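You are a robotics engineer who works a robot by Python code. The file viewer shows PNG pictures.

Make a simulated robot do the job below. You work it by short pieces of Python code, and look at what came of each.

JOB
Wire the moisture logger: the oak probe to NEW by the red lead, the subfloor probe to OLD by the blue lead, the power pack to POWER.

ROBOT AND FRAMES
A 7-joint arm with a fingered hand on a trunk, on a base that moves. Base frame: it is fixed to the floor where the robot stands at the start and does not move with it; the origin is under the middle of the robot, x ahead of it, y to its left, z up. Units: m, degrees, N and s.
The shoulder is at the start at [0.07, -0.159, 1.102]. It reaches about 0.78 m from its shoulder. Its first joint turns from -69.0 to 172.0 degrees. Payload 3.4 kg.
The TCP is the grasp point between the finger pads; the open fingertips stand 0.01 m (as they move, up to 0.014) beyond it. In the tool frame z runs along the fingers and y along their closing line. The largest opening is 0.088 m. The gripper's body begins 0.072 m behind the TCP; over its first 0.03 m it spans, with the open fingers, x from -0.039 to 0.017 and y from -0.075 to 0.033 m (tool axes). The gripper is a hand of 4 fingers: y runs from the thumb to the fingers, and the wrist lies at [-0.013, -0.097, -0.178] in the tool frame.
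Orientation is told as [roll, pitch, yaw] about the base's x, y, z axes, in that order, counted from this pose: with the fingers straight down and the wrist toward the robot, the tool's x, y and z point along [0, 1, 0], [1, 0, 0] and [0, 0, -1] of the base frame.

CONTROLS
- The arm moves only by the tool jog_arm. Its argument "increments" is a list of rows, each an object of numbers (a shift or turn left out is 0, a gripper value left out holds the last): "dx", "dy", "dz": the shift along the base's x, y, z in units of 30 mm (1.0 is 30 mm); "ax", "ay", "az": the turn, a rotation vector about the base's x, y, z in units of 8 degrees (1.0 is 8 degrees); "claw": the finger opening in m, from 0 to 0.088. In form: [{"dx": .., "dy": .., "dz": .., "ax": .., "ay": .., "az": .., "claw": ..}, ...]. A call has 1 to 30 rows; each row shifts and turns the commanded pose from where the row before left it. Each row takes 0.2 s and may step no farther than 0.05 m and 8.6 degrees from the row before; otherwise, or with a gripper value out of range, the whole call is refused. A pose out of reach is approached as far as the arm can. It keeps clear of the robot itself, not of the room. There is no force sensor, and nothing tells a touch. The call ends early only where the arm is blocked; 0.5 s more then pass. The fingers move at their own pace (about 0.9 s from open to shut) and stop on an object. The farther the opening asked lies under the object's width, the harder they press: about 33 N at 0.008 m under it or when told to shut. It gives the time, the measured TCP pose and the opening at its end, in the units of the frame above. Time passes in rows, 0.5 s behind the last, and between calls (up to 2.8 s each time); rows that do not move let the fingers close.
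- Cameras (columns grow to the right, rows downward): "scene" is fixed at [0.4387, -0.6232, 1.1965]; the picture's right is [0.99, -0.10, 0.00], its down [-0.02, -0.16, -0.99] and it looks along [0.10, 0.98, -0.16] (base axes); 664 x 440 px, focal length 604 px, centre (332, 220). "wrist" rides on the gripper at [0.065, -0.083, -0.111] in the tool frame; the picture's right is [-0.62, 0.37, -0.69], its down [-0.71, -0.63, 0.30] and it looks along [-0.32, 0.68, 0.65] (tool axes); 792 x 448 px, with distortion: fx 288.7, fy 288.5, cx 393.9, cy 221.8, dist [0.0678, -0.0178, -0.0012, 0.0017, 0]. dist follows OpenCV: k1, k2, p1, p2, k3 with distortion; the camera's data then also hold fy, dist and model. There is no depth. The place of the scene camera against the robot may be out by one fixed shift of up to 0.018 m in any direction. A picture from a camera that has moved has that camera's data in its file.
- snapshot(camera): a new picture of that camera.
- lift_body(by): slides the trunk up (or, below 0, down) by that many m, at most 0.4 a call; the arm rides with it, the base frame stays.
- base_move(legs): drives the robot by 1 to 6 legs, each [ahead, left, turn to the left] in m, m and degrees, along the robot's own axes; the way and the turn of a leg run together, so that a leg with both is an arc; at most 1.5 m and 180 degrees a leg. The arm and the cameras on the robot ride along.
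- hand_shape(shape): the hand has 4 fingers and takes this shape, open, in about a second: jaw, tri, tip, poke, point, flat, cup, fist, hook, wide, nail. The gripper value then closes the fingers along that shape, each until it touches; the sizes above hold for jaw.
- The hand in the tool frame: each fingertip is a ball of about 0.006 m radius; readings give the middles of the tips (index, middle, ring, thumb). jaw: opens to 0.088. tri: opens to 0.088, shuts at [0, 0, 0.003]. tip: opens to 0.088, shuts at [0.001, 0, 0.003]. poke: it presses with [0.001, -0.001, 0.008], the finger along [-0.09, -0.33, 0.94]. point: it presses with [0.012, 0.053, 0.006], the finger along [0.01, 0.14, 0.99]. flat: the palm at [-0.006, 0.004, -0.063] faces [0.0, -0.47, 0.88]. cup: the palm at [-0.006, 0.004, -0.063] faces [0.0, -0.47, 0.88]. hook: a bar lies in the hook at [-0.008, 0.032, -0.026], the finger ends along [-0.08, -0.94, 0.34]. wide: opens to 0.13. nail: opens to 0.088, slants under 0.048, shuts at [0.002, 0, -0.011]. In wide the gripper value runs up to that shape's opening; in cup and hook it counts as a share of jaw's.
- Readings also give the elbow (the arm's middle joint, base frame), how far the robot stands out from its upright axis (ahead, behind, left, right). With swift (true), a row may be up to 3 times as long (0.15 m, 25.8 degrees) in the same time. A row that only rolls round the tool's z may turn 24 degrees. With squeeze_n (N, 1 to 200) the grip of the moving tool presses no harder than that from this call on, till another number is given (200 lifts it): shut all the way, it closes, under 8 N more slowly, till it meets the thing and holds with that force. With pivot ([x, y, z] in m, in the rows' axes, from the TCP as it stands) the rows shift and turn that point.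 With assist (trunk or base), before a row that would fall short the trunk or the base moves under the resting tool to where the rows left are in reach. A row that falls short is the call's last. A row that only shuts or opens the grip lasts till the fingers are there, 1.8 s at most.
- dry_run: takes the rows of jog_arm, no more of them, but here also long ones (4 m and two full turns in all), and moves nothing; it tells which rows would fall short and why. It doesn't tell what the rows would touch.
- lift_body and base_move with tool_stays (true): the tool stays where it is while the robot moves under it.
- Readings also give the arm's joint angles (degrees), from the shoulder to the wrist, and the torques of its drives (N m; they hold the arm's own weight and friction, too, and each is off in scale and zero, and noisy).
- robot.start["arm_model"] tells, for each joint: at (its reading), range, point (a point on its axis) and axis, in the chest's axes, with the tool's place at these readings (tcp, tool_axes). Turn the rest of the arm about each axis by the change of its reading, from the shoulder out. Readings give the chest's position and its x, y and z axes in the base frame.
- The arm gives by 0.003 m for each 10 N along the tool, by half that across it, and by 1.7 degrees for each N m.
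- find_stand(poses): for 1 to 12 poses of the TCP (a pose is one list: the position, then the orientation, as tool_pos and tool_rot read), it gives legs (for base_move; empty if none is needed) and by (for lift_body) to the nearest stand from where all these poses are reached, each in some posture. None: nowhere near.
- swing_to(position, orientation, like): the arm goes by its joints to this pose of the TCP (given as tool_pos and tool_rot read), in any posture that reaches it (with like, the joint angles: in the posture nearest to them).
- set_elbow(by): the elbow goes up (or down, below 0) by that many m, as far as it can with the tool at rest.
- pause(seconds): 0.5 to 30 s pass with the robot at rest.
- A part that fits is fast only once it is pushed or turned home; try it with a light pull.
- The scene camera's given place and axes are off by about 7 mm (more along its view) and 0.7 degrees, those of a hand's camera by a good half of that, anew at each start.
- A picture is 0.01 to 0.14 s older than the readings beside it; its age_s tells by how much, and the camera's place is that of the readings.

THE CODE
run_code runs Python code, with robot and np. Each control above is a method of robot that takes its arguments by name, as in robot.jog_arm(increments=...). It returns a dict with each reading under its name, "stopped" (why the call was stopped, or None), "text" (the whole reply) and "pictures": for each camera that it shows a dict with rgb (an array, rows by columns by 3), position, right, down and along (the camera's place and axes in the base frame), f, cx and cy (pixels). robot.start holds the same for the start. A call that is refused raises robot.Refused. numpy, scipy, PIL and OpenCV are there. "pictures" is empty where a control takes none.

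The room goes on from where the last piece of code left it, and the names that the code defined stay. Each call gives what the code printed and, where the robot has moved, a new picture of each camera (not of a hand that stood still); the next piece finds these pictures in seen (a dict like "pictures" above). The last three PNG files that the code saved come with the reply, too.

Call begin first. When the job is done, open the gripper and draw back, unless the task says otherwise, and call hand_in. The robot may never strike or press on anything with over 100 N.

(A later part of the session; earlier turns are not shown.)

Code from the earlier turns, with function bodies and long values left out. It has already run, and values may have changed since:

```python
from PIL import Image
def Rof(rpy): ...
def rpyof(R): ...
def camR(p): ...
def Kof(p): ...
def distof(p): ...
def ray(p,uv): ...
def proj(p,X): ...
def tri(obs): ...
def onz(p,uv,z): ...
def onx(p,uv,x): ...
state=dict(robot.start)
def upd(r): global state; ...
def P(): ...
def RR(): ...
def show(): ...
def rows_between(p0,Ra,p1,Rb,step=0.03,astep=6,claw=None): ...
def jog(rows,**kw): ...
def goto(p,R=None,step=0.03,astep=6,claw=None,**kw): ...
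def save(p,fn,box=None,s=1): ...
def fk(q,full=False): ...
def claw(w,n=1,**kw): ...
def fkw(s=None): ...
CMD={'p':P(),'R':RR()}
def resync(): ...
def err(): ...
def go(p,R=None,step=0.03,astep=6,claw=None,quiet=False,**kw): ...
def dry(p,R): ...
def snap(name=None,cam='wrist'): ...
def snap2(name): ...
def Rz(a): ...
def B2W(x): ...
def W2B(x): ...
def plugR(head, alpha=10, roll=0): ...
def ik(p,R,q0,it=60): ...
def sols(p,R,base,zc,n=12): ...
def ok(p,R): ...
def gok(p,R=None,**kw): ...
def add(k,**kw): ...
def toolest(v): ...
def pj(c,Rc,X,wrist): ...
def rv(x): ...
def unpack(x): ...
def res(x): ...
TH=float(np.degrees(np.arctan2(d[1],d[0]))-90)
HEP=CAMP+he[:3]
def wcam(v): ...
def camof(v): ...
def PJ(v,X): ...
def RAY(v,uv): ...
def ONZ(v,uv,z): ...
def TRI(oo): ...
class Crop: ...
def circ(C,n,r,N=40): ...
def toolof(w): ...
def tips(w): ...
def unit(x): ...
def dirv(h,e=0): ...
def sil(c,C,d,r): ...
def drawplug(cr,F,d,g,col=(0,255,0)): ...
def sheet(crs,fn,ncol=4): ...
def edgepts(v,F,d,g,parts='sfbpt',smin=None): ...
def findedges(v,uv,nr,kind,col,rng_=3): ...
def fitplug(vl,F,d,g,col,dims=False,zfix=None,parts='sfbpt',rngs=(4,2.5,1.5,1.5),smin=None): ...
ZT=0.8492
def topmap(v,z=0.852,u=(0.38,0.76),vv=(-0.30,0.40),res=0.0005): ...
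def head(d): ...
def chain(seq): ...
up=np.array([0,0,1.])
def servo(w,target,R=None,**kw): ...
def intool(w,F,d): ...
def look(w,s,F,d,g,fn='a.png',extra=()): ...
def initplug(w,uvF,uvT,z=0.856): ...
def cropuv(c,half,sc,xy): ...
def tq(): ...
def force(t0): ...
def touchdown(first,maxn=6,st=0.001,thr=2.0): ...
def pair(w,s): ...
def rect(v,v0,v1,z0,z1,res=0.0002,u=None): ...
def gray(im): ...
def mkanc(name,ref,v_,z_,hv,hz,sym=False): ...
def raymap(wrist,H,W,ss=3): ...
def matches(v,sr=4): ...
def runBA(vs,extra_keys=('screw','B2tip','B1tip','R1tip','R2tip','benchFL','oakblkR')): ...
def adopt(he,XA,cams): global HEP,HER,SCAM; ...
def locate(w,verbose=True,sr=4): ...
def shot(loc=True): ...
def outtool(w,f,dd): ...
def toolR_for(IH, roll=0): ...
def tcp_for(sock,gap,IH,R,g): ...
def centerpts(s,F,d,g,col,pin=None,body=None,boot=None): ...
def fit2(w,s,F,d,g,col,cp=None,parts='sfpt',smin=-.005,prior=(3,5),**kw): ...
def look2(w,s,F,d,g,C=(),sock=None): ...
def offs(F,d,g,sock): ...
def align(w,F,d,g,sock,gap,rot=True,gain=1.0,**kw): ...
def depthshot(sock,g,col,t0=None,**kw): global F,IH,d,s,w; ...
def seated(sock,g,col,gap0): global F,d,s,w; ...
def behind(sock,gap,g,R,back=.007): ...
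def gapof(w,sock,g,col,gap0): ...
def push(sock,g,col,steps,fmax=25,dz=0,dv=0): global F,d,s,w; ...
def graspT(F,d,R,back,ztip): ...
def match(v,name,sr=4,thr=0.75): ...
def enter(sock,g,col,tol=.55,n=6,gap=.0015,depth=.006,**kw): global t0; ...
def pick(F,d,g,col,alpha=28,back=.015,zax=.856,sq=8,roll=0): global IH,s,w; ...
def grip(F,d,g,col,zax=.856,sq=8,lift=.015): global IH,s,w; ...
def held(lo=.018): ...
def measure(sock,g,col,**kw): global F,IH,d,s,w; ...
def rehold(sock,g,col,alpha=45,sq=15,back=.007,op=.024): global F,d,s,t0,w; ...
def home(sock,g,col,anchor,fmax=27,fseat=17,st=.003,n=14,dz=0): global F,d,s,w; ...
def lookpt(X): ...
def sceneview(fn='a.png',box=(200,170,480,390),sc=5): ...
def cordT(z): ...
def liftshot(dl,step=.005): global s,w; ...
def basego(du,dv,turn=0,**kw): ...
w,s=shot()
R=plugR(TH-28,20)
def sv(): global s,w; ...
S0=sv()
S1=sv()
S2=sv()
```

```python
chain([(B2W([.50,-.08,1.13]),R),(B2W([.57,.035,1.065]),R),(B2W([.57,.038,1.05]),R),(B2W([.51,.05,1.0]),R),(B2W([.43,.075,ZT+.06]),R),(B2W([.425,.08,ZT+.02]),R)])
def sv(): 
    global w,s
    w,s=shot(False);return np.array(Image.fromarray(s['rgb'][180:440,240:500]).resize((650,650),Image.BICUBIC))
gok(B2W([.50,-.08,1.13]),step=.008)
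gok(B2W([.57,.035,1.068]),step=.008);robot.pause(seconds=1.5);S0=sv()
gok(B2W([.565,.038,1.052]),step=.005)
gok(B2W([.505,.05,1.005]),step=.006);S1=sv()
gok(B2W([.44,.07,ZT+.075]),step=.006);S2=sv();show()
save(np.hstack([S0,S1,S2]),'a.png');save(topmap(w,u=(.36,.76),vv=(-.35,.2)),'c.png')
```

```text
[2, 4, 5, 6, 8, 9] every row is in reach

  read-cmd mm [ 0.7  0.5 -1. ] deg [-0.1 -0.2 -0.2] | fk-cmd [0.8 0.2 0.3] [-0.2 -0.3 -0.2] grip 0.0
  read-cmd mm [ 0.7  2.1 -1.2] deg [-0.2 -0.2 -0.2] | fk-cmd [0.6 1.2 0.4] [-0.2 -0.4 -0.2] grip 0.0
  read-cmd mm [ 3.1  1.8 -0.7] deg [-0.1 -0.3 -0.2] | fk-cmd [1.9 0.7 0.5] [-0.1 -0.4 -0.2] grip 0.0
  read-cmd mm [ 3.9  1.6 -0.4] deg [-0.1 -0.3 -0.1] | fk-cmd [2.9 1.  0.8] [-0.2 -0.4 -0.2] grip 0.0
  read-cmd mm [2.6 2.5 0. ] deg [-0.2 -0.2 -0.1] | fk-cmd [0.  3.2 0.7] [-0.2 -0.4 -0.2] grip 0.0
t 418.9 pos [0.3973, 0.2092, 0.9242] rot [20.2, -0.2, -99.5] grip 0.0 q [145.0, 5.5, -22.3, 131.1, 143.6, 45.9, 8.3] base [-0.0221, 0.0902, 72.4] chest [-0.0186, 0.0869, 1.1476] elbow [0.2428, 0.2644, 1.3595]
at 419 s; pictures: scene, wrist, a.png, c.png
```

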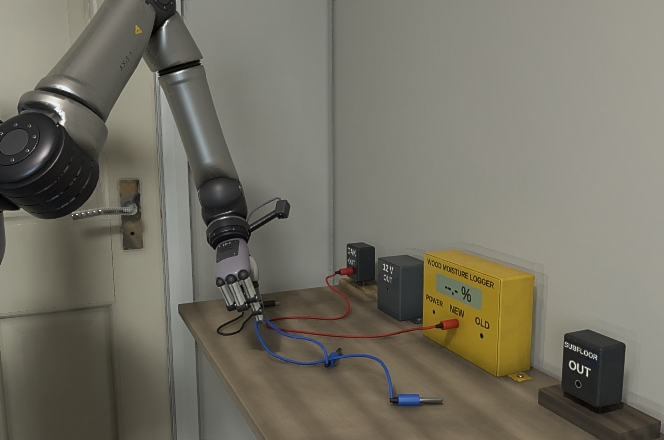

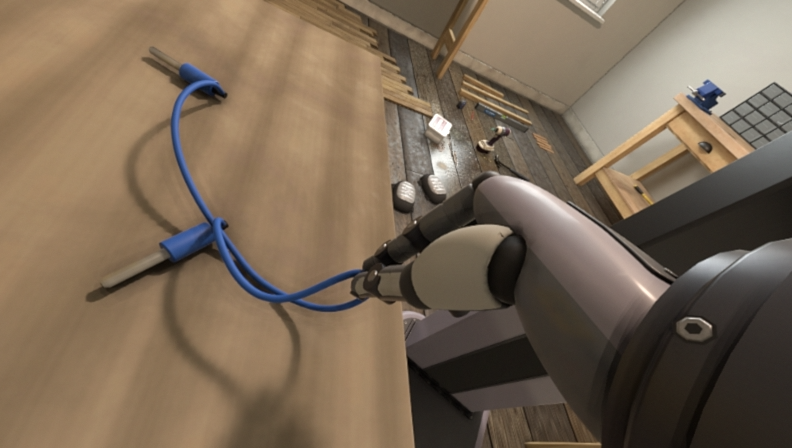

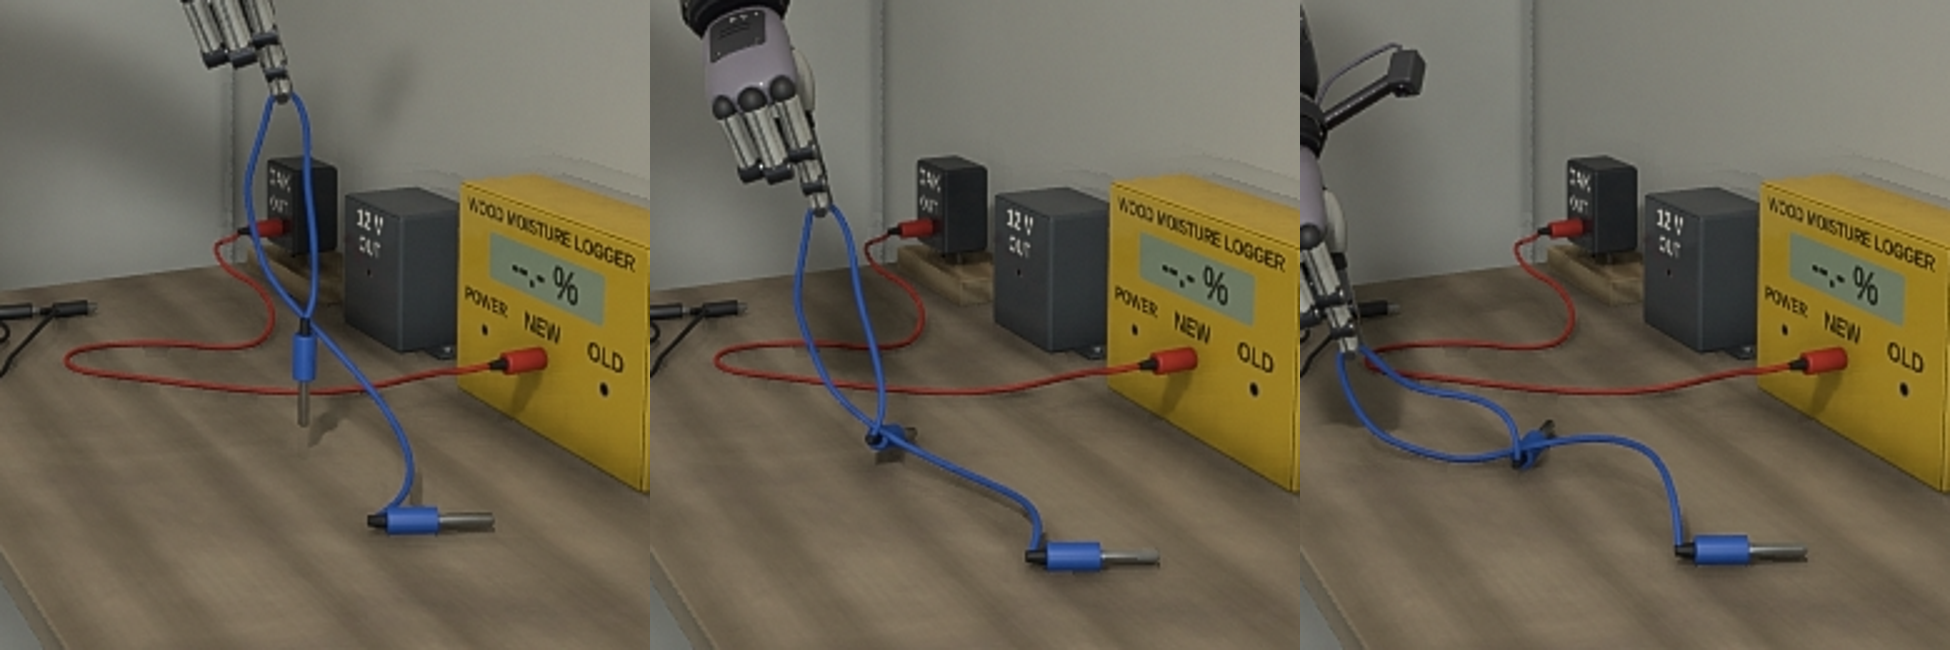

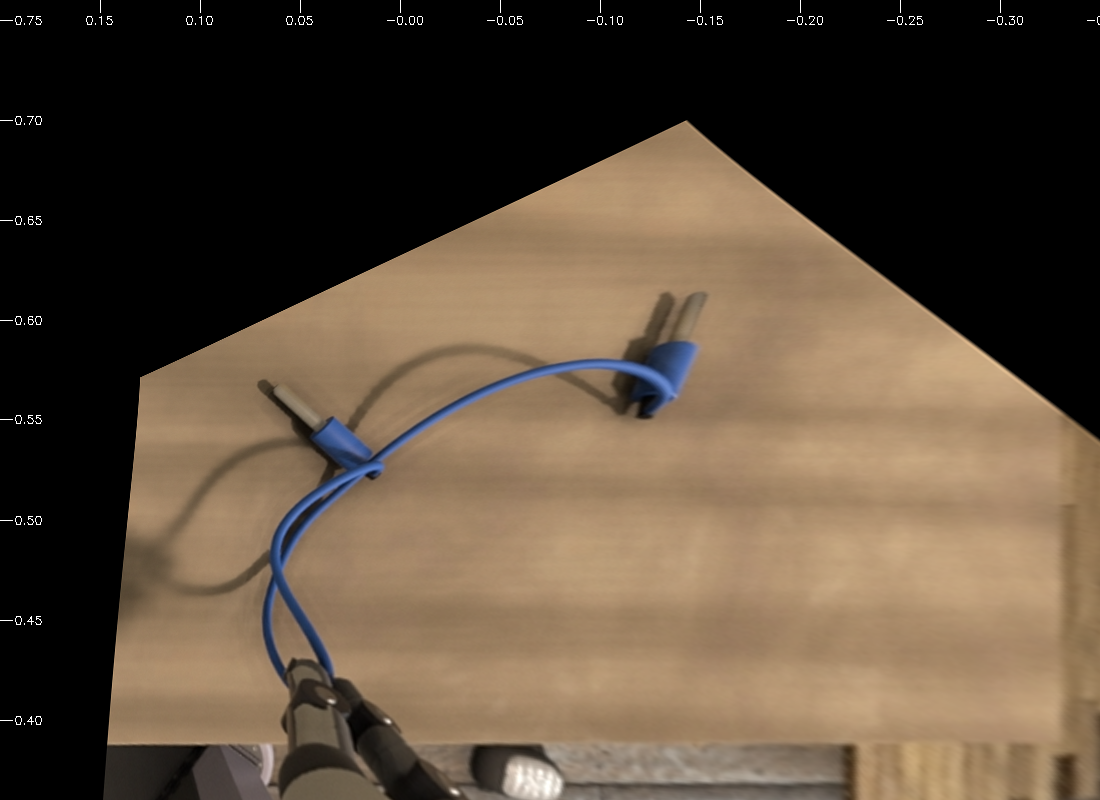

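```python
for hd,al,ro in((60,20,0),(60,10,0),(45,20,0),(30,20,0),(60,20,-15),(60,20,15)):
    R2=plugR(TH+hd,al,ro);print(hd,al,ro)
    chain([(B2W([.52,.03,1.07]),R),(B2W([.53,.03,1.08]),R2),(B2W([.575,.04,1.06]),R2),(B2W([.51,.05,1.0]),R2),(B2W([.43,.07,ZT+.06]),R2),(B2W([.425,.07,ZT+.02]),R2)])
```

```text
60 20 0
[3, 9, 10, 12, 14, 15] would fall short: row 7, 8, 9, 10, 12, 13, 14, 15 (row 7: the arm would meet the robot's body; short by 0.003 m and 16.0 degrees; the last pose is in reach with the trunk moved by -0.35 m; with assist the robot looks for a place from which the rows are in reach)

60 10 0
[3, 9, 10, 12, 14, 15] would fall short: row 7, 8, 9, 10, 13, 14, 15 (row 7: the arm would meet the robot's body; short by 0.001 m and 6.0 degrees; the last pose is in reach with the trunk moved by -0.3 m; with assist the robot looks for a place from which the rows are in reach)

45 20 0
[3, 8, 9, 11, 13, 14] would fall short: row 7, 8, 11, 12, 13, 14 (row 7: the arm would meet the robot's body; short by 0.003 m and 15.0 degrees; no clear posture reaches the last pose from here; it does with the base 0.0 m ahead and 0.1 to the left; it does with the tool turned by [-12.0, -25.0, -10.0] degrees about the base axes; with assist the robot looks for a place from which the rows are in reach)

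30 20 0
[3, 7, 8, 10, 12, 13] would fall short: row 7, 10, 11, 12, 13 (row 7: the arm would meet the robot's body; short by 0.004 m and 14.0 degrees; the last pose is in reach with the trunk moved by -0.55 m; with assist the robot looks for a place from which the rows are in reach)

60 20 -15
[3, 9, 10, 12, 14, 15] would fall short: row 7, 8, 9, 10, 11, 12, 13, 14, 15 (row 7: the arm would meet the robot's body; short by 0.003 m and 15.0 degrees; the last pose is in reach with the trunk moved by -0.6 m; with assist the robot looks for a place from which the rows are in reach)

60 20 15
[3, 9, 10, 12, 14, 15] would fall short: row 7, 8, 9, 10, 11, 12, 13, 14, 15 (row 7: joint 1, 5 at its end (1 is at the shoulder); short by 0.002 m and 6.0 degrees; the last pose is in reach with the trunk moved by -0.3 m; with assist the robot looks for a place from which the rows are in reach)
at 419 s; pictures: scene, wrist
```

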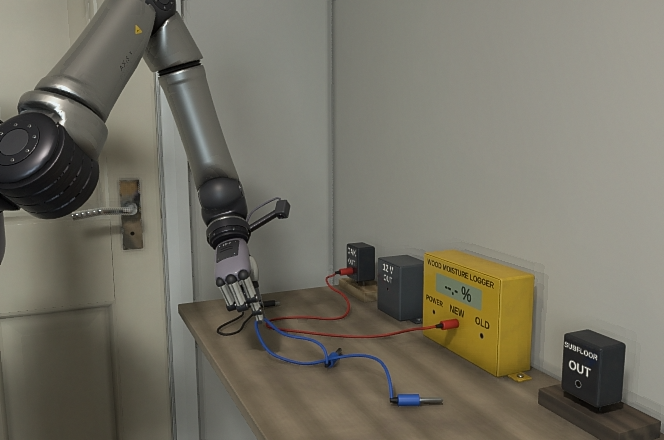

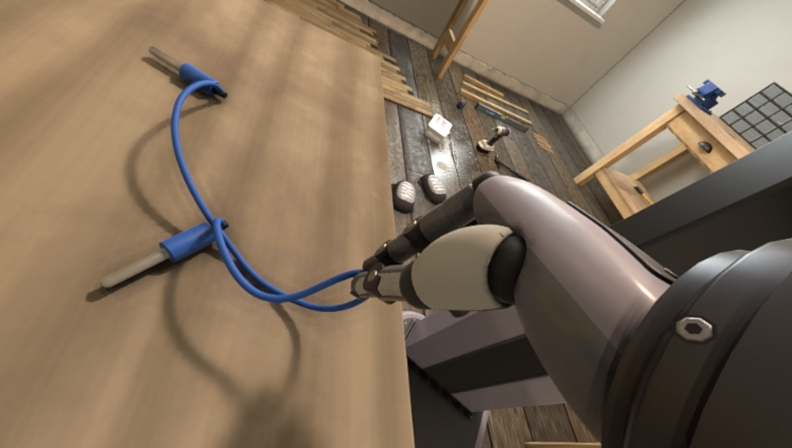

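```python
chain([(B2W([.52,.02,1.07]),R),(B2W([.56,-.04,1.2]),R),(B2W([.58,-.02,1.265]),R),(B2W([.62,.02,1.26]),R),(B2W([.62,.02,1.237]),R),(B2W([.50,.01,1.15]),R),(B2W([.575,-.16,1.068]),R),(B2W([.505,-.17,1.005]),R),(B2W([.43,-.19,ZT+.06]),R),(B2W([.425,-.19,ZT+.02]),R)])
def sv(box=(240,80,560,440),sc=2): 
    global w,s
    w,s=shot(False);return np.array(Image.fromarray(s['rgb'][box[1]:box[3],box[0]:box[2]]).resize((int((box[2]-box[0])*sc),int((box[3]-box[1])*sc)),Image.BICUBIC))
gok(B2W([.51,.03,1.0]),step=.007);gok(B2W([.53,.0,1.09]),step=.007);S0=sv()
gok(B2W([.56,-.06,1.2]),step=.007);gok(B2W([.58,-.06,1.26]),step=.007);S1=sv()
gok(B2W([.615,.02,1.26]),step=.006);robot.pause(seconds=2);S2=sv()
save(np.hstack([S0,S1,S2]),'a.png')
```

```text
[3, 5, 6, 7, 8, 10, 13, 15, 17, 18] every row is in reach

  read-cmd mm [ 0.8  4.4 -0.8] deg [-0.1 -0.2 -0.1] | fk-cmd [-0.5  3.9 -0.1] [-0.1 -0.3 -0.1] grip 0.0
  read-cmd mm [ 1.4  0.9 -1.6] deg [-0.1 -0.2 -0.1] | fk-cmd [-0.5  2.9 -0.3] [-0.2 -0.4 -0.1] grip 0.0
  read-cmd mm [ 0.6 -0.3 -1.8] deg [-0.1 -0.2 -0.1] | fk-cmd [-0.5  0.2 -0.6] [-0.2 -0.4 -0.1] grip 0.0
  read-cmd mm [-0.   0.7 -2.2] deg [-0.1 -0.2 -0.1] | fk-cmd [-1.4  1.4 -1.2] [-0.2 -0.2 -0.1] grip 0.0
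  read-cmd mm [-1.5 -0.2 -1.1] deg [-0.1 -0.3 -0.1] | fk-cmd [-3.2 -0.  -1. ] [-0.2 -0.4 -0.1] grip 0.0
at 440 s; pictures: scene, wrist, a.png
```

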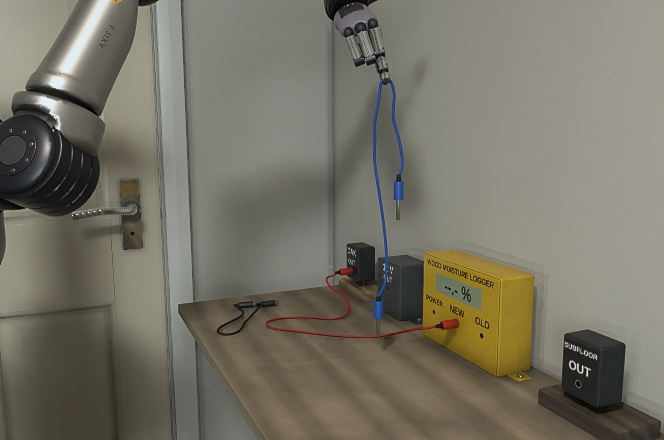

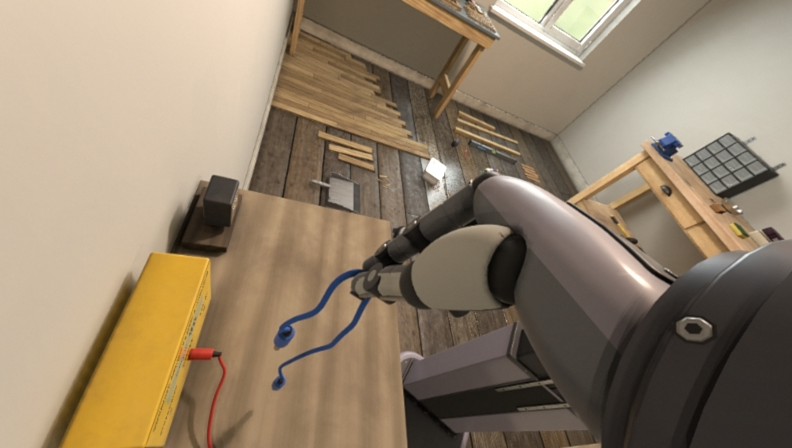

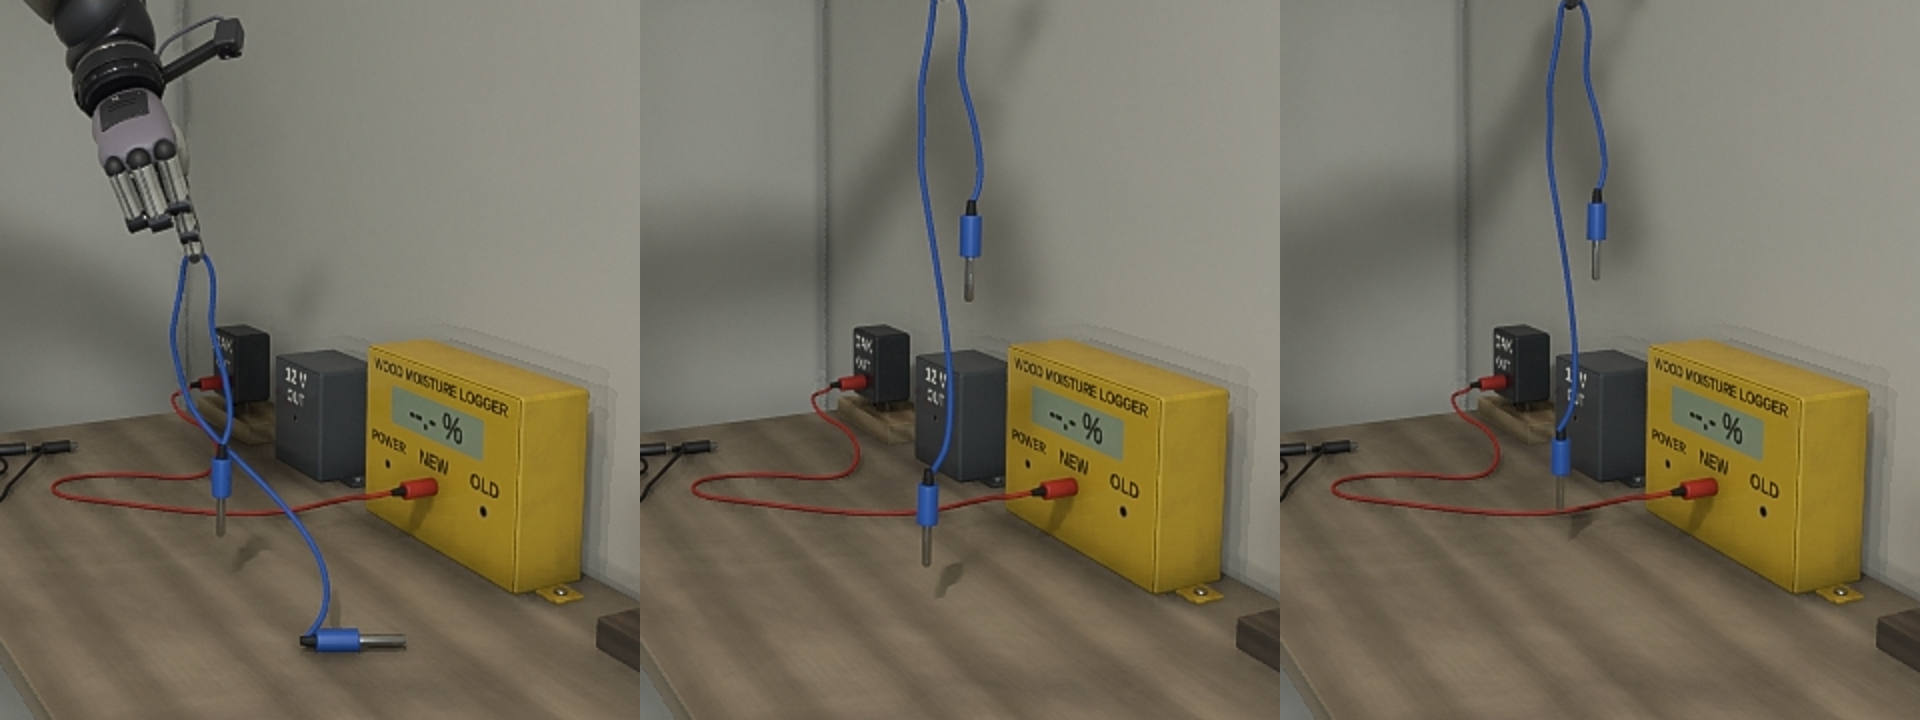

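```python
gok(B2W([.617,.02,1.237]),step=.005)
gok(B2W([.565,.015,1.205]),step=.006)
gok(B2W([.50,-.01,1.15]),step=.007);S0=sv()
gok(B2W([.505,-.11,1.12]),step=.007)
gok(B2W([.575,-.175,1.068]),step=.007);robot.pause(seconds=1.5);S1=sv()
gok(B2W([.572,-.177,1.052]),step=.005)
gok(B2W([.51,-.185,1.01]),step=.006);S2=sv()
save(np.hstack([S0,S1,S2]),'a.png');save(topmap(w,u=(.36,.76),vv=(-.35,.2)),'c.png')
```

```text
read-cmd mm [ 1.  -0.4 -0.8] deg [-0.1 -0.2 -0.2] | fk-cmd [-1.2  1.1 -0.5] [-0.3 -0.3 -0.2] grip 0.0
  read-cmd mm [ 0.9  2.2 -1.4] deg [-0.1 -0.2 -0.1] | fk-cmd [-1.9 -0.5 -0.6] [-0.3 -0.3 -0.2] grip 0.0
  read-cmd mm [-0.3  2.3 -0.4] deg [-0.1 -0.3 -0.2] | fk-cmd [-1.8  0.6 -0.2] [-0.2 -0.5 -0.2] grip 0.0
  read-cmd mm [ 1.5  0.3 -1. ] deg [-0.  -0.2 -0.1] | fk-cmd [-1.1 -0.9 -0.7] [-0.2 -0.4 -0.2] grip 0.0
  read-cmd mm [-0.9 -0.1 -1.9] deg [-0.1 -0.2 -0.1] | fk-cmd [-2.  -1.2 -1.8] [-0.1 -0.3 -0.1] grip 0.0
  read-cmd mm [-0.3 -0.3 -0.7] deg [-0.1 -0.2 -0.1] | fk-cmd [-1.2 -0.1 -0. ] [-0.1 -0.4 -0.1] grip 0.0
  read-cmd mm [ 0.4  1.9 -0.3] deg [-0.1 -0.3 -0.1] | fk-cmd [-1.   1.2  1. ] [-0.1 -0.4 -0.2] grip 0.0
at 465 s; pictures: scene, wrist, a.png, c.png
```

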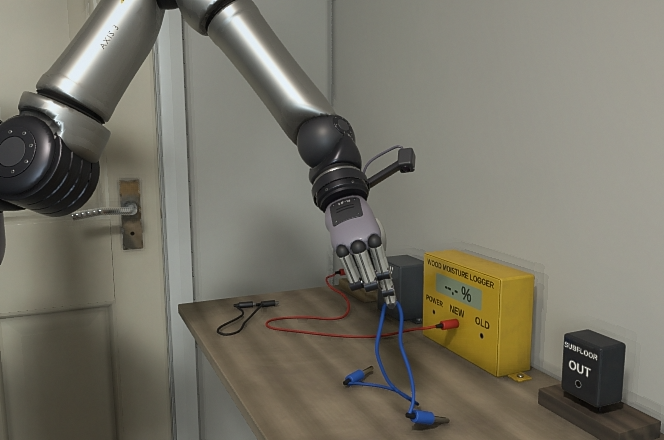

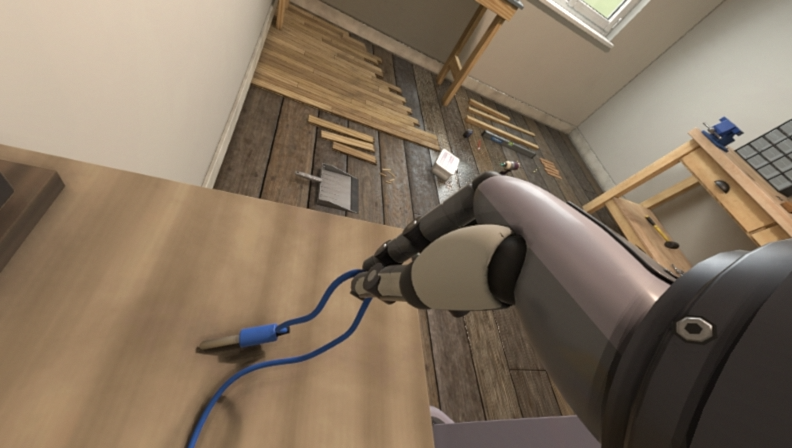

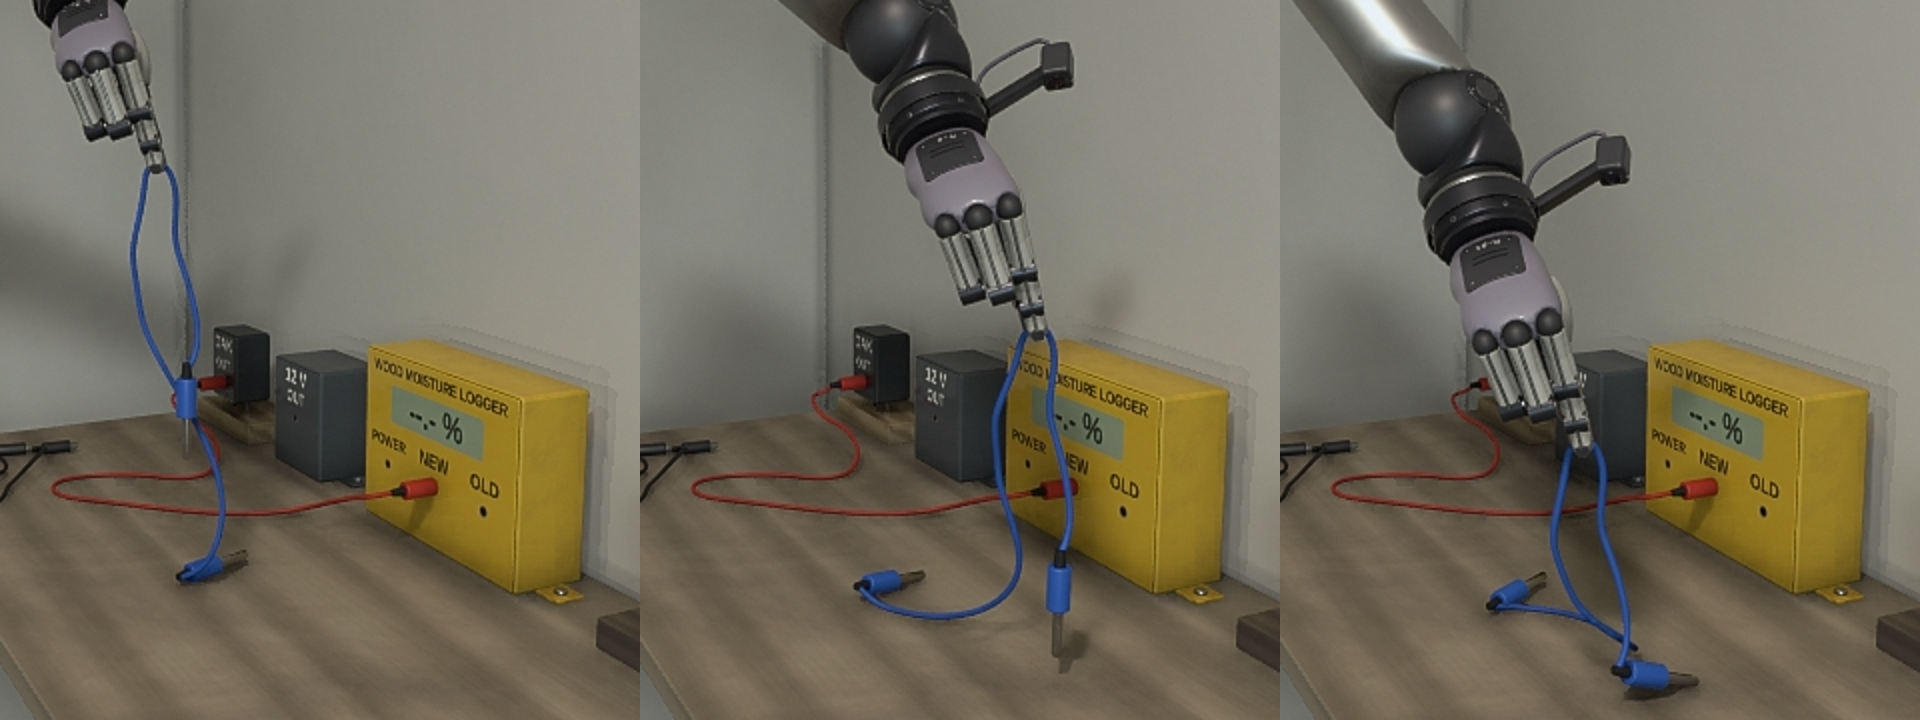

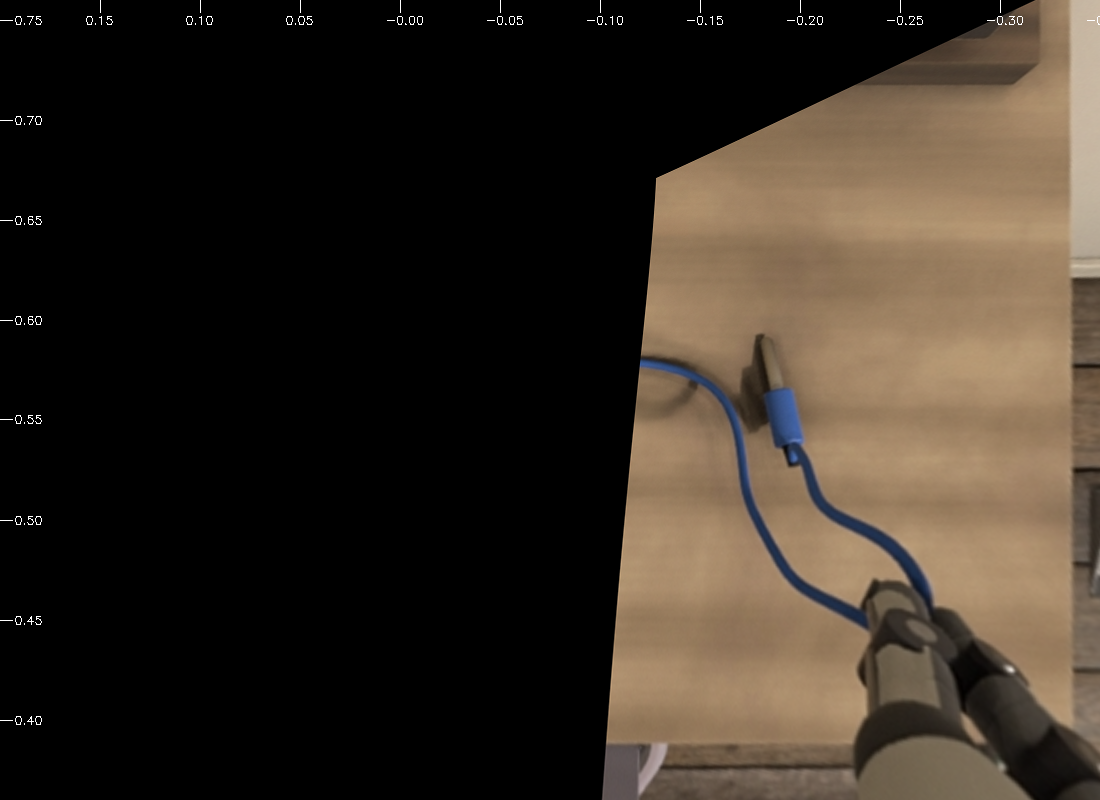

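```python
gok(B2W([.44,-.19,ZT+.09]),step=.006);S0=sv((280,260,520,440),3)
gok(B2W([.42,-.19,ZT+.035]),step=.006);S1=sv((280,260,520,440),3)
save(np.hstack([S0,S1]),'a.png');save(topmap(w,u=(.36,.76),vv=(-.35,.2)),'c.png')
```

```text
read-cmd mm [-0.7 -0.4 -1.5] deg [-0.1 -0.3 -0.2] | fk-cmd [-1.   0.5 -0.4] [-0.2 -0.4 -0.1] grip 0.0
  read-cmd mm [-0.6  0.7 -2.4] deg [-0.1 -0.3 -0.2] | fk-cmd [ 0.  -0.3 -0.6] [-0.2 -0.4 -0.2] grip 0.0
at 472 s; pictures: scene, wrist, a.png, c.png
```

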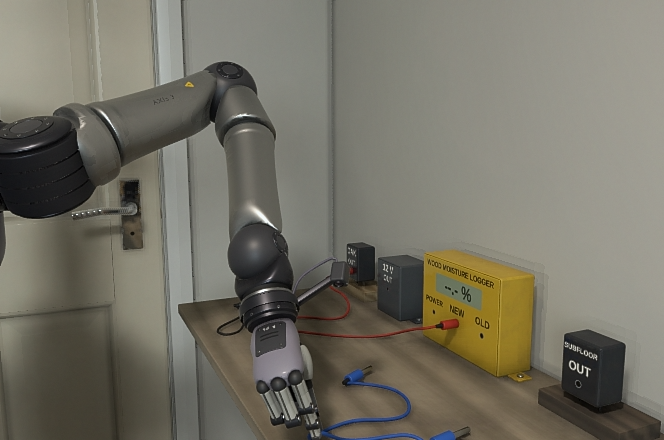

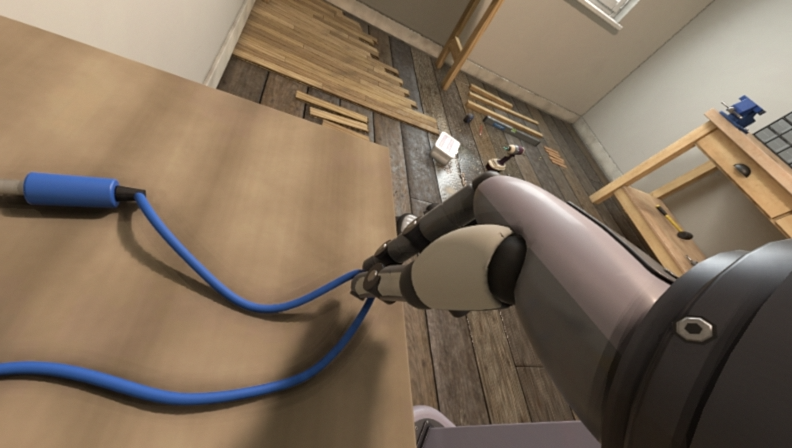

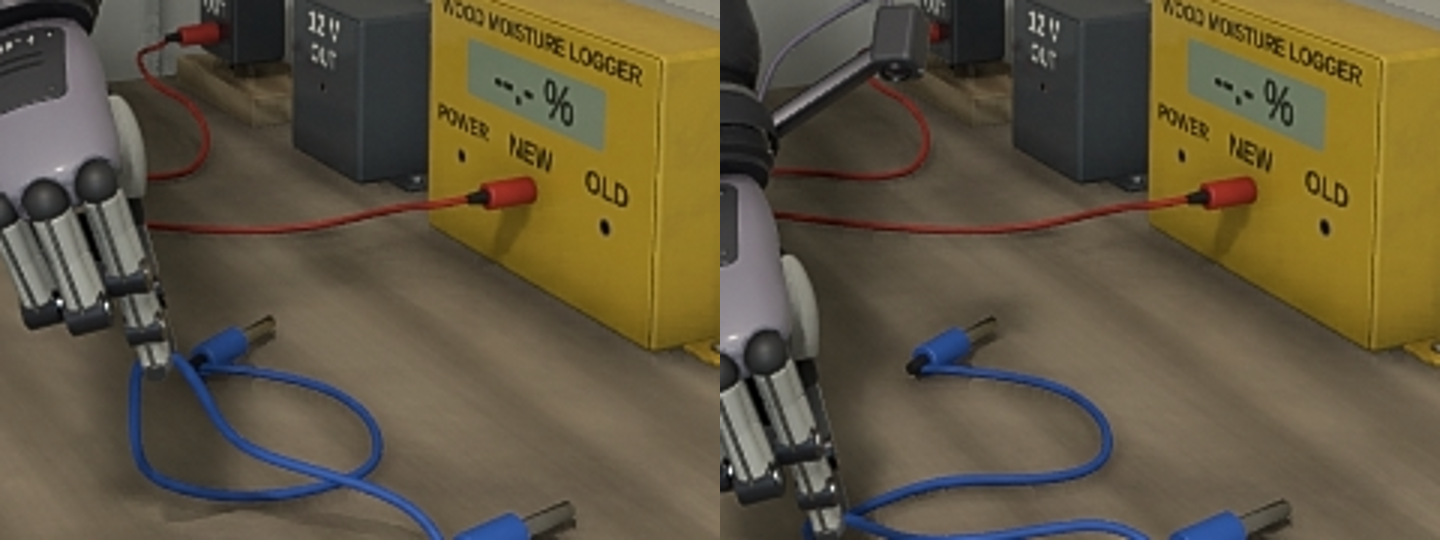

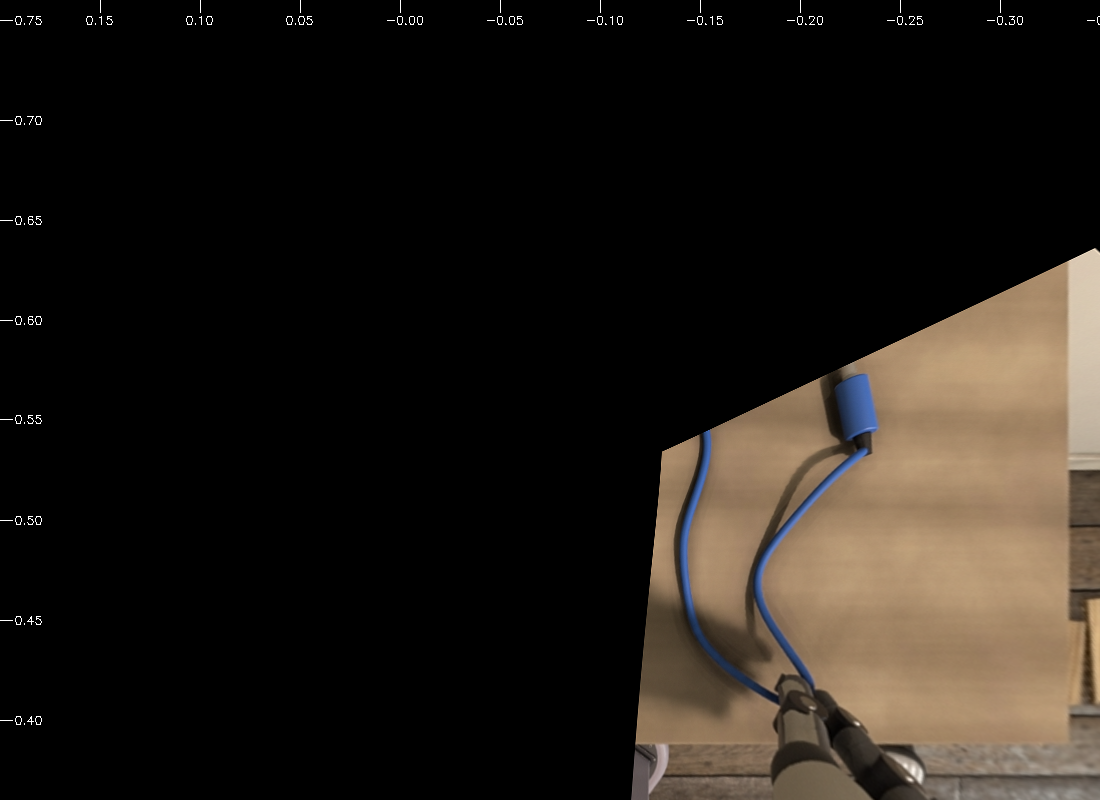

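```python
gok(B2W([.422,-.185,ZT+.017]),step=.004);claw(.024);robot.pause(seconds=.5)
gok(CMD['p']+.04*up,step=.006)
gok(B2W([.52,-.06,.97]),plugR(TH-10,25),step=.015,astep=4);show()
w,s=shot();save(topmap(w,u=(.36,.76),vv=(-.35,.2)),'c.png')
```

```text
read-cmd mm [ 0.3  1.2 -1.9] deg [-0.1 -0.3 -0.1] | fk-cmd [ 0.3 -0.  -1.3] [-0.2 -0.5 -0.1] grip 0.0
  read-cmd mm [-1.2  0.2 -2.4] deg [-0.1 -0.2 -0.1] | fk-cmd [-1.3 -0.3 -1.2] [-0.2 -0.4 -0.1] grip 0.0238
  read-cmd mm [-2.   0.8 -1.6] deg [-0.1 -0.1 -0.1] | fk-cmd [-2.5  1.4 -0.8] [-0.1 -0.3 -0.1] grip 0.0238
t 479.7 pos [0.51, 0.1098, 0.9684] rot [25.1, -0.1, -81.5] grip 0.0238 q [137.4, 0.0, -57.7, 134.9, 136.5, 11.5, -21.5] base [-0.0221, 0.0902, 72.4] chest [-0.0186, 0.0853, 1.1475] elbow [0.2348, 0.2868, 1.3447]
locate n=3 shift [ 0.6 -0.4 -0.2] rms px 0.05 sd [0.22 0.14 0.27]
at 480 s; pictures: scene, wrist, c.png
```

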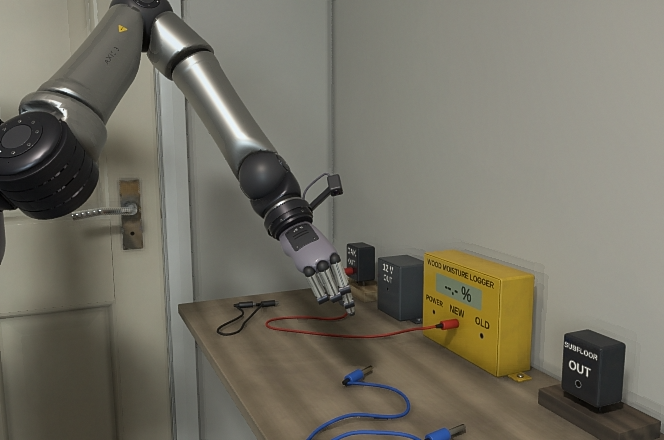

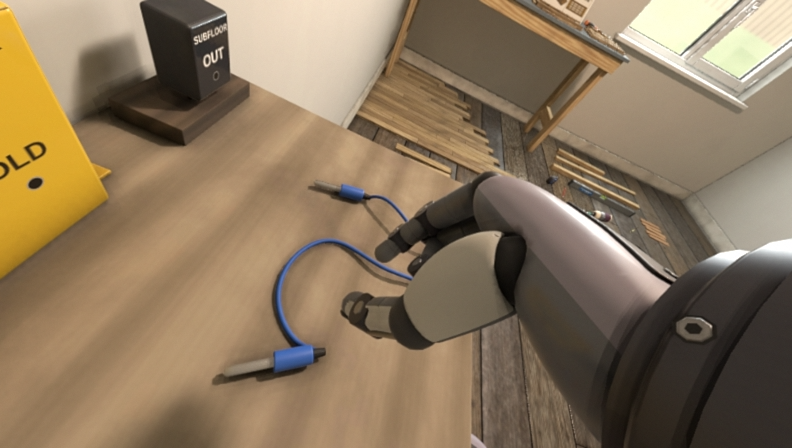

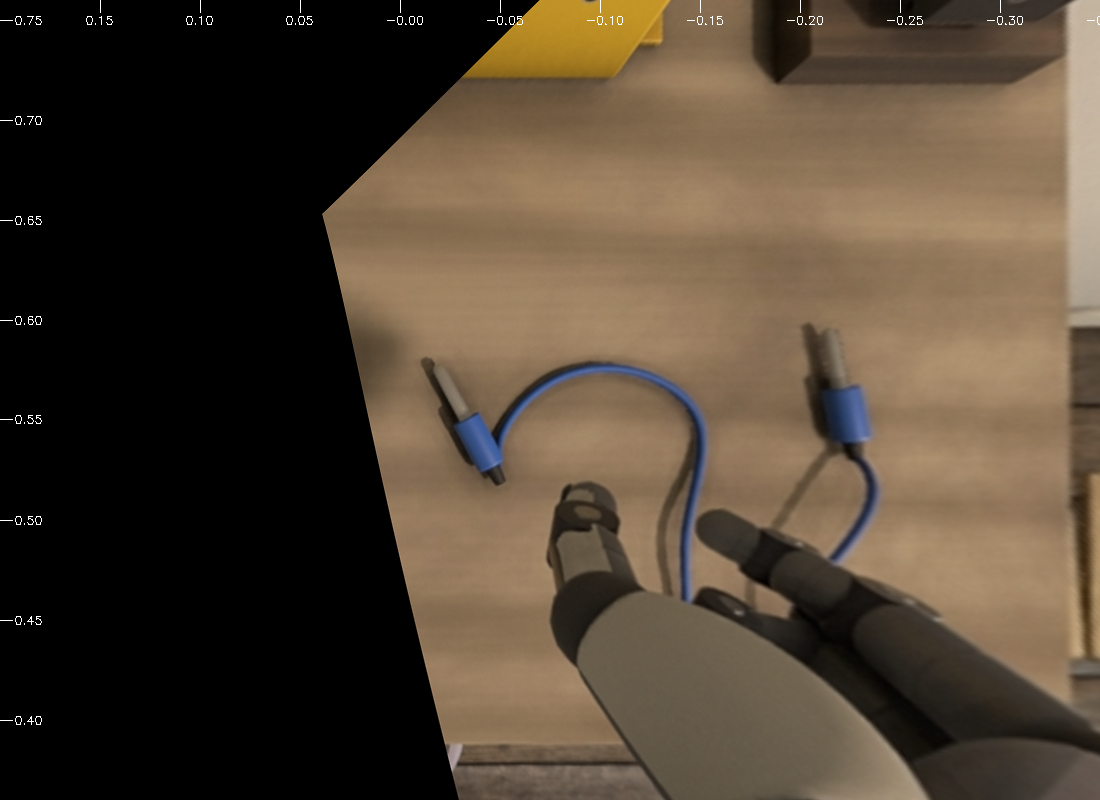

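```python
poses={'B2':(B2W([.551,-.219,ZT+.01]),plugR(TH+10,28)),'SUBa':(B2W([.65,-.249,.90]),plugR(TH,20)),'SUBb':(B2W([.69,-.249,.90]),plugR(TH,45)),'B1':(B2W([.537,-.04,ZT+.01]),plugR(TH+30,28)),'OLDa':(B2W([.65,-.074,.90]),plugR(TH,20)),'OLDb':(B2W([.69,-.074,.90]),plugR(TH,45))}
for (bu,bv,hd) in((.008,.093,72.4),(.008,.093,50),(-.05,.093,72),(-.05,.0,72),(.008,.17,72),(-.03,.093,50),(-.03,0,50)):
    b=B2W([bu,bv,0]);print('base',bu,bv,hd)
    for k,(p,R_) in poses.items():
        so=[x for x in sols(p,R_,(b[0],b[1],hd),1.147,n=24) if x[1][2]>20 and x[1][5]>25];print('  ',k,so[:1])
```

```text
base 0.008 0.093 72.4
   B2 [(21.0, array([  5., 126.,  88., 115.,  17.,  34.,  33.]), 1.29)]
   SUBa [(27.0, array([ 42., 120.,  89.,  85.,  69.,  52., -41.]), 1.23)]
   SUBb [(30.0, array([ 36., 117.,  84.,  88.,  36.,  41.,   7.]), 1.23)]
   B1 [(10.0, array([ 68., 127.,  69., 134.,  20.,  67., -19.]), 1.19)]
   OLDa [(22.0, array([ 94., 109.,  72., 100.,  48.,  93., -34.]), 1.13)]
   OLDb [(38.0, array([ 63., 107.,  85., 103.,  34.,  77.,  -1.]), 1.17)]
base 0.008 0.093 50
   B2 [(27.0, array([ 86., 113.,  66., 117.,  29.,  69., -32.]), 1.14)]
   SUBa [(37.0, array([ 97.,  93.,  67.,  85.,  49.,  78., -49.]), 1.14)]
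   SUBb [(53.0, array([ 69.,  93.,  85.,  88.,  29.,  62., -18.]), 1.14)]
   B1 [(13.0, array([110.,  97.,  41., 131.,  23.,  81., -28.]), 1.12)]
   OLDa [(29.0, array([117.,  68.,  40.,  92.,  62.,  86., -24.]), 1.18)]
   OLDb [(40.0, array([120.,  62.,  24.,  95.,  45.,  75.,   6.]), 1.2)]
base -0.05 0.093 72
   B2 [(25.0, array([ 29., 122.,  84., 103.,  38.,  37.,  -2.]), 1.26)]
   SUBa [(39.0, array([ 53., 108.,  89.,  66.,  70.,  57., -54.]), 1.18)]
   SUBb [(39.0, array([ 60., 108.,  77.,  70.,  42.,  43., -15.]), 1.17)]
   B1 [(13.0, array([111., 134.,  53., 123.,  20.,  74., -51.]), 1.07)]
   OLDa [(33.0, array([ 52.,  98., 106.,  82.,  58.,  82., -36.]), 1.16)]
   OLDb [(44.0, array([52., 98., 97., 86., 38., 71., -8.]), 1.16)]
base -0.05 0.0 72
   B2 [(28.0, array([ 44., 119.,  87., 112.,  40.,  59.,  -9.]), 1.23)]
   SUBa [(42.0, array([ 59., 105.,  94.,  78.,  60.,  72., -44.]), 1.17)]
   SUBb [(42.0, array([ 69., 105.,  78.,  82.,  36.,  61., -13.]), 1.16)]
   B1 [(21.0, array([128., 122.,  36., 123.,  18.,  89., -42.]), 1.05)]
   OLDa [(23.0, array([101.,  86.,  63.,  81.,  56.,  92., -31.]), 1.14)]
   OLDb [(35.0, array([125.,  83.,  27.,  85.,  41.,  80.,  -3.]), 1.15)]
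base 0.008 0.17 72
   B2 [(21.0, array([ 28., 126.,  69., 102.,  14.,  26.,  21.]), 1.27)]
   SUBa [(27.0, array([ 62., 120.,  76.,  71.,  69.,  49., -58.]), 1.2)]
   SUBb [(28.0, array([ 64., 119.,  67.,  74.,  37.,  33., -12.]), 1.19)]
   B1 [(16.0, array([ 41., 131.,  76., 128.,  11.,  47.,  -0.]), 1.27)]
   OLDa [(32.0, array([ 51., 115.,  95.,  96.,  61.,  71., -33.]), 1.21)]
   OLDb [(34.0, array([ 52., 113.,  87.,  99.,  35.,  63.,   0.]), 1.2)]
base -0.03 0.093 50
   B2 [(36.0, array([ 77., 105.,  74., 108.,  34.,  66., -32.]), 1.15)]
   SUBa [(43.0, array([109.,  84.,  51.,  72.,  55.,  72., -51.]), 1.15)]
   SUBb [(58.0, array([109.,  85.,  44.,  76.,  34.,  57., -20.]), 1.14)]
   B1 [(21.0, array([ 74.,  91.,  77., 123.,  27.,  76., -28.]), 1.14)]
   OLDa [(37.0, array([116.,  60.,  35.,  80.,  70.,  78., -28.]), 1.19)]
   OLDb [(48.0, array([117.,  54.,  22.,  84.,  53.,  67.,   4.]), 1.2)]
base -0.03 0 50
   B2 [(30.0, array([107.,  95.,  48., 114.,  33.,  82., -25.]), 1.13)]
   SUBa [(35.0, array([110.,  75.,  49.,  79.,  58.,  80., -39.]), 1.16)]
   SUBb [(44.0, array([ 90.,  78.,  66.,  83.,  33.,  71., -14.]), 1.14)]
   B1 [(25.0, array([120.,  59.,  25., 119.,  43.,  76.,  -5.]), 1.2)]
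   OLDa [(30.0, array([106.,  48.,  46.,  75.,  73.,  85., -23.]), 1.18)]
   OLDb [(47.0, array([112.,  37.,  22.,  79.,  66.,  68.,   9.]), 1.21)]
at 480 s; pictures: none, as the robot has not moved
```

```python
gok(B2W([.53,0.0,1.08]),plugR(TH+10,28),step=.02,astep=5)
basego(-.04,0,-22)
b=state['robot x, y, heading'];pT=B2W([.47,-.17,1.06]);RT=plugR(TH+10,28)
so=[x for x in sols(pT,RT,b,state['chest position'][2],n=40) if x[1][2]>20 and x[1][5]>25];print(so[:6])
```

```text
read-cmd mm [ 0.2 -0.4 -2.7] deg [-0.1 -0.2 -0.1] | fk-cmd [-2.6  0.7 -1.4] [-0.2 -0.2 -0.1] grip 0.0238
t 483.4 pos [0.4536, -0.0425, 1.0782] rot [28.2, 0.0, -84.3] grip 0.0238 q [166.5, -12.1, -53.5, 138.7, 127.4, 22.0, -38.3] base [-0.0608, 0.0797, 49.5] chest [-0.0575, 0.0805, 1.1477] elbow [0.1325, 0.1168, 1.414]
base bench [-0.0322  0.0949  0.    ] tcp [ 0.4163 -0.185   1.0782]
[(9.0, array([ 65., 125., 120., 135.,  61.,  89., -44.]), 1.22), (2.0, array([125., 119.,  80., 135.,  43., 113., -63.]), 1.08), (2.0, array([124., 118.,  80., 135.,  44., 113., -63.]), 1.08)]
at 483 s; pictures: scene, wrist
```

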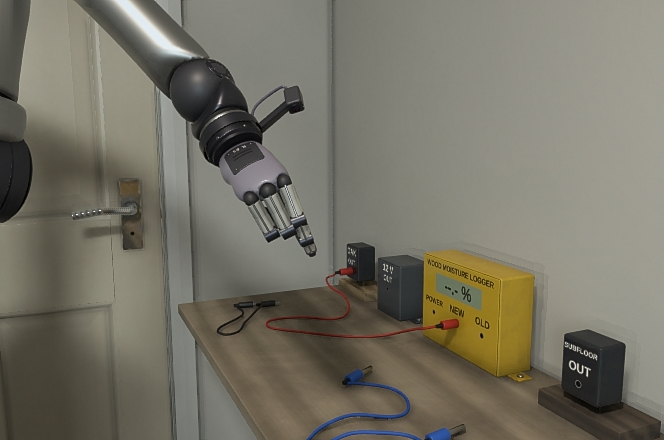

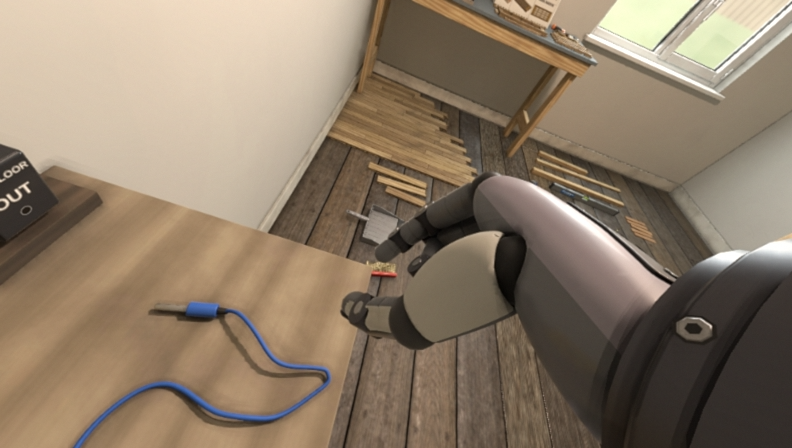

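```python
pT=B2W([.55,-.2,1.03]);zc_=state['chest position'][2]
so=[x for x in sols(pT,RT,b,zc_,n=60) if x[1][2]>20 and x[1][5]>25];print(so[:8])
q0=np.array(state['joint angles']);q1=so[0][1];C=np.array(state['chest axes']).T;cp=np.array(state['chest position'])
for t in np.linspace(0,1,9):
    pp,Rr,pts_,ax=fk(q0+(q1-q0)*t,True);P_=cp+C@pp;R_=C@Rr
    print(round(t,2),'tcp',W2B(P_).round(3),'cam',W2B(P_+R_@HEP).round(3),'elbow',W2B(cp+C@pts_[3]).round(2),'wrist',W2B(cp+C@pts_[5]).round(2))
```

```text
[(27.0, array([ 80., 110., 103., 116.,  50.,  88., -54.]), 1.17), (26.0, array([ 83., 110., 102., 116.,  49.,  89., -54.]), 1.16), (25.0, array([ 89., 110.,  97., 116.,  48.,  90., -56.]), 1.15), (25.0, array([ 87., 110.,  98., 116.,  48.,  90., -55.]), 1.16), (23.0, array([ 95., 110.,  93., 116.,  47.,  92., -57.]), 1.14), (23.0, array([ 95., 110.,  93., 116.,  47.,  92., -57.]), 1.14), (18.0, array([ 41., 118., 129., 116.,  60.,  74., -44.]), 1.25), (16.0, array([129., 112.,  68., 116.,  38.,  99., -65.]), 1.09)]
0.0 tcp [ 0.417 -0.184  1.079] cam [ 0.438 -0.103  1.208] elbow [0.16 0.07 1.41] wrist [ 0.35 -0.07  1.23]
0.12 tcp [ 0.408 -0.111  0.961] cam [ 0.458 -0.02   1.073] elbow [0.24 0.04 1.39] wrist [ 0.38 -0.01  1.14]
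0.25 tcp [ 0.371 -0.03   0.875] cam [0.426 0.067 0.98 ] elbow [0.31 0.   1.35] wrist [0.38 0.04 1.06]
0.38 tcp [0.338 0.053 0.832] cam [0.389 0.143 0.946] elbow [ 0.35 -0.04  1.29] wrist [0.36 0.1  1.03]
0.5 tcp [0.339 0.123 0.828] cam [0.383 0.192 0.958] elbow [ 0.37 -0.09  1.23] wrist [0.36 0.12 1.03]
0.62 tcp [0.388 0.148 0.85 ] cam [0.42  0.193 0.993] elbow [ 0.35 -0.14  1.18] wrist [0.39 0.12 1.05]
0.75 tcp [0.469 0.102 0.884] cam [0.482 0.136 1.033] elbow [ 0.32 -0.2   1.15] wrist [0.43 0.07 1.08]
0.88 tcp [ 0.539 -0.024  0.935] cam [0.533 0.024 1.081] elbow [ 0.26 -0.24  1.14] wrist [ 0.45 -0.02  1.12]
1.0 tcp [ 0.553 -0.196  1.025] cam [ 0.541 -0.114  1.154] elbow [ 0.19 -0.27  1.17] wrist [ 0.44 -0.12  1.18]
at 483 s; pictures: none, as the robot has not moved
```

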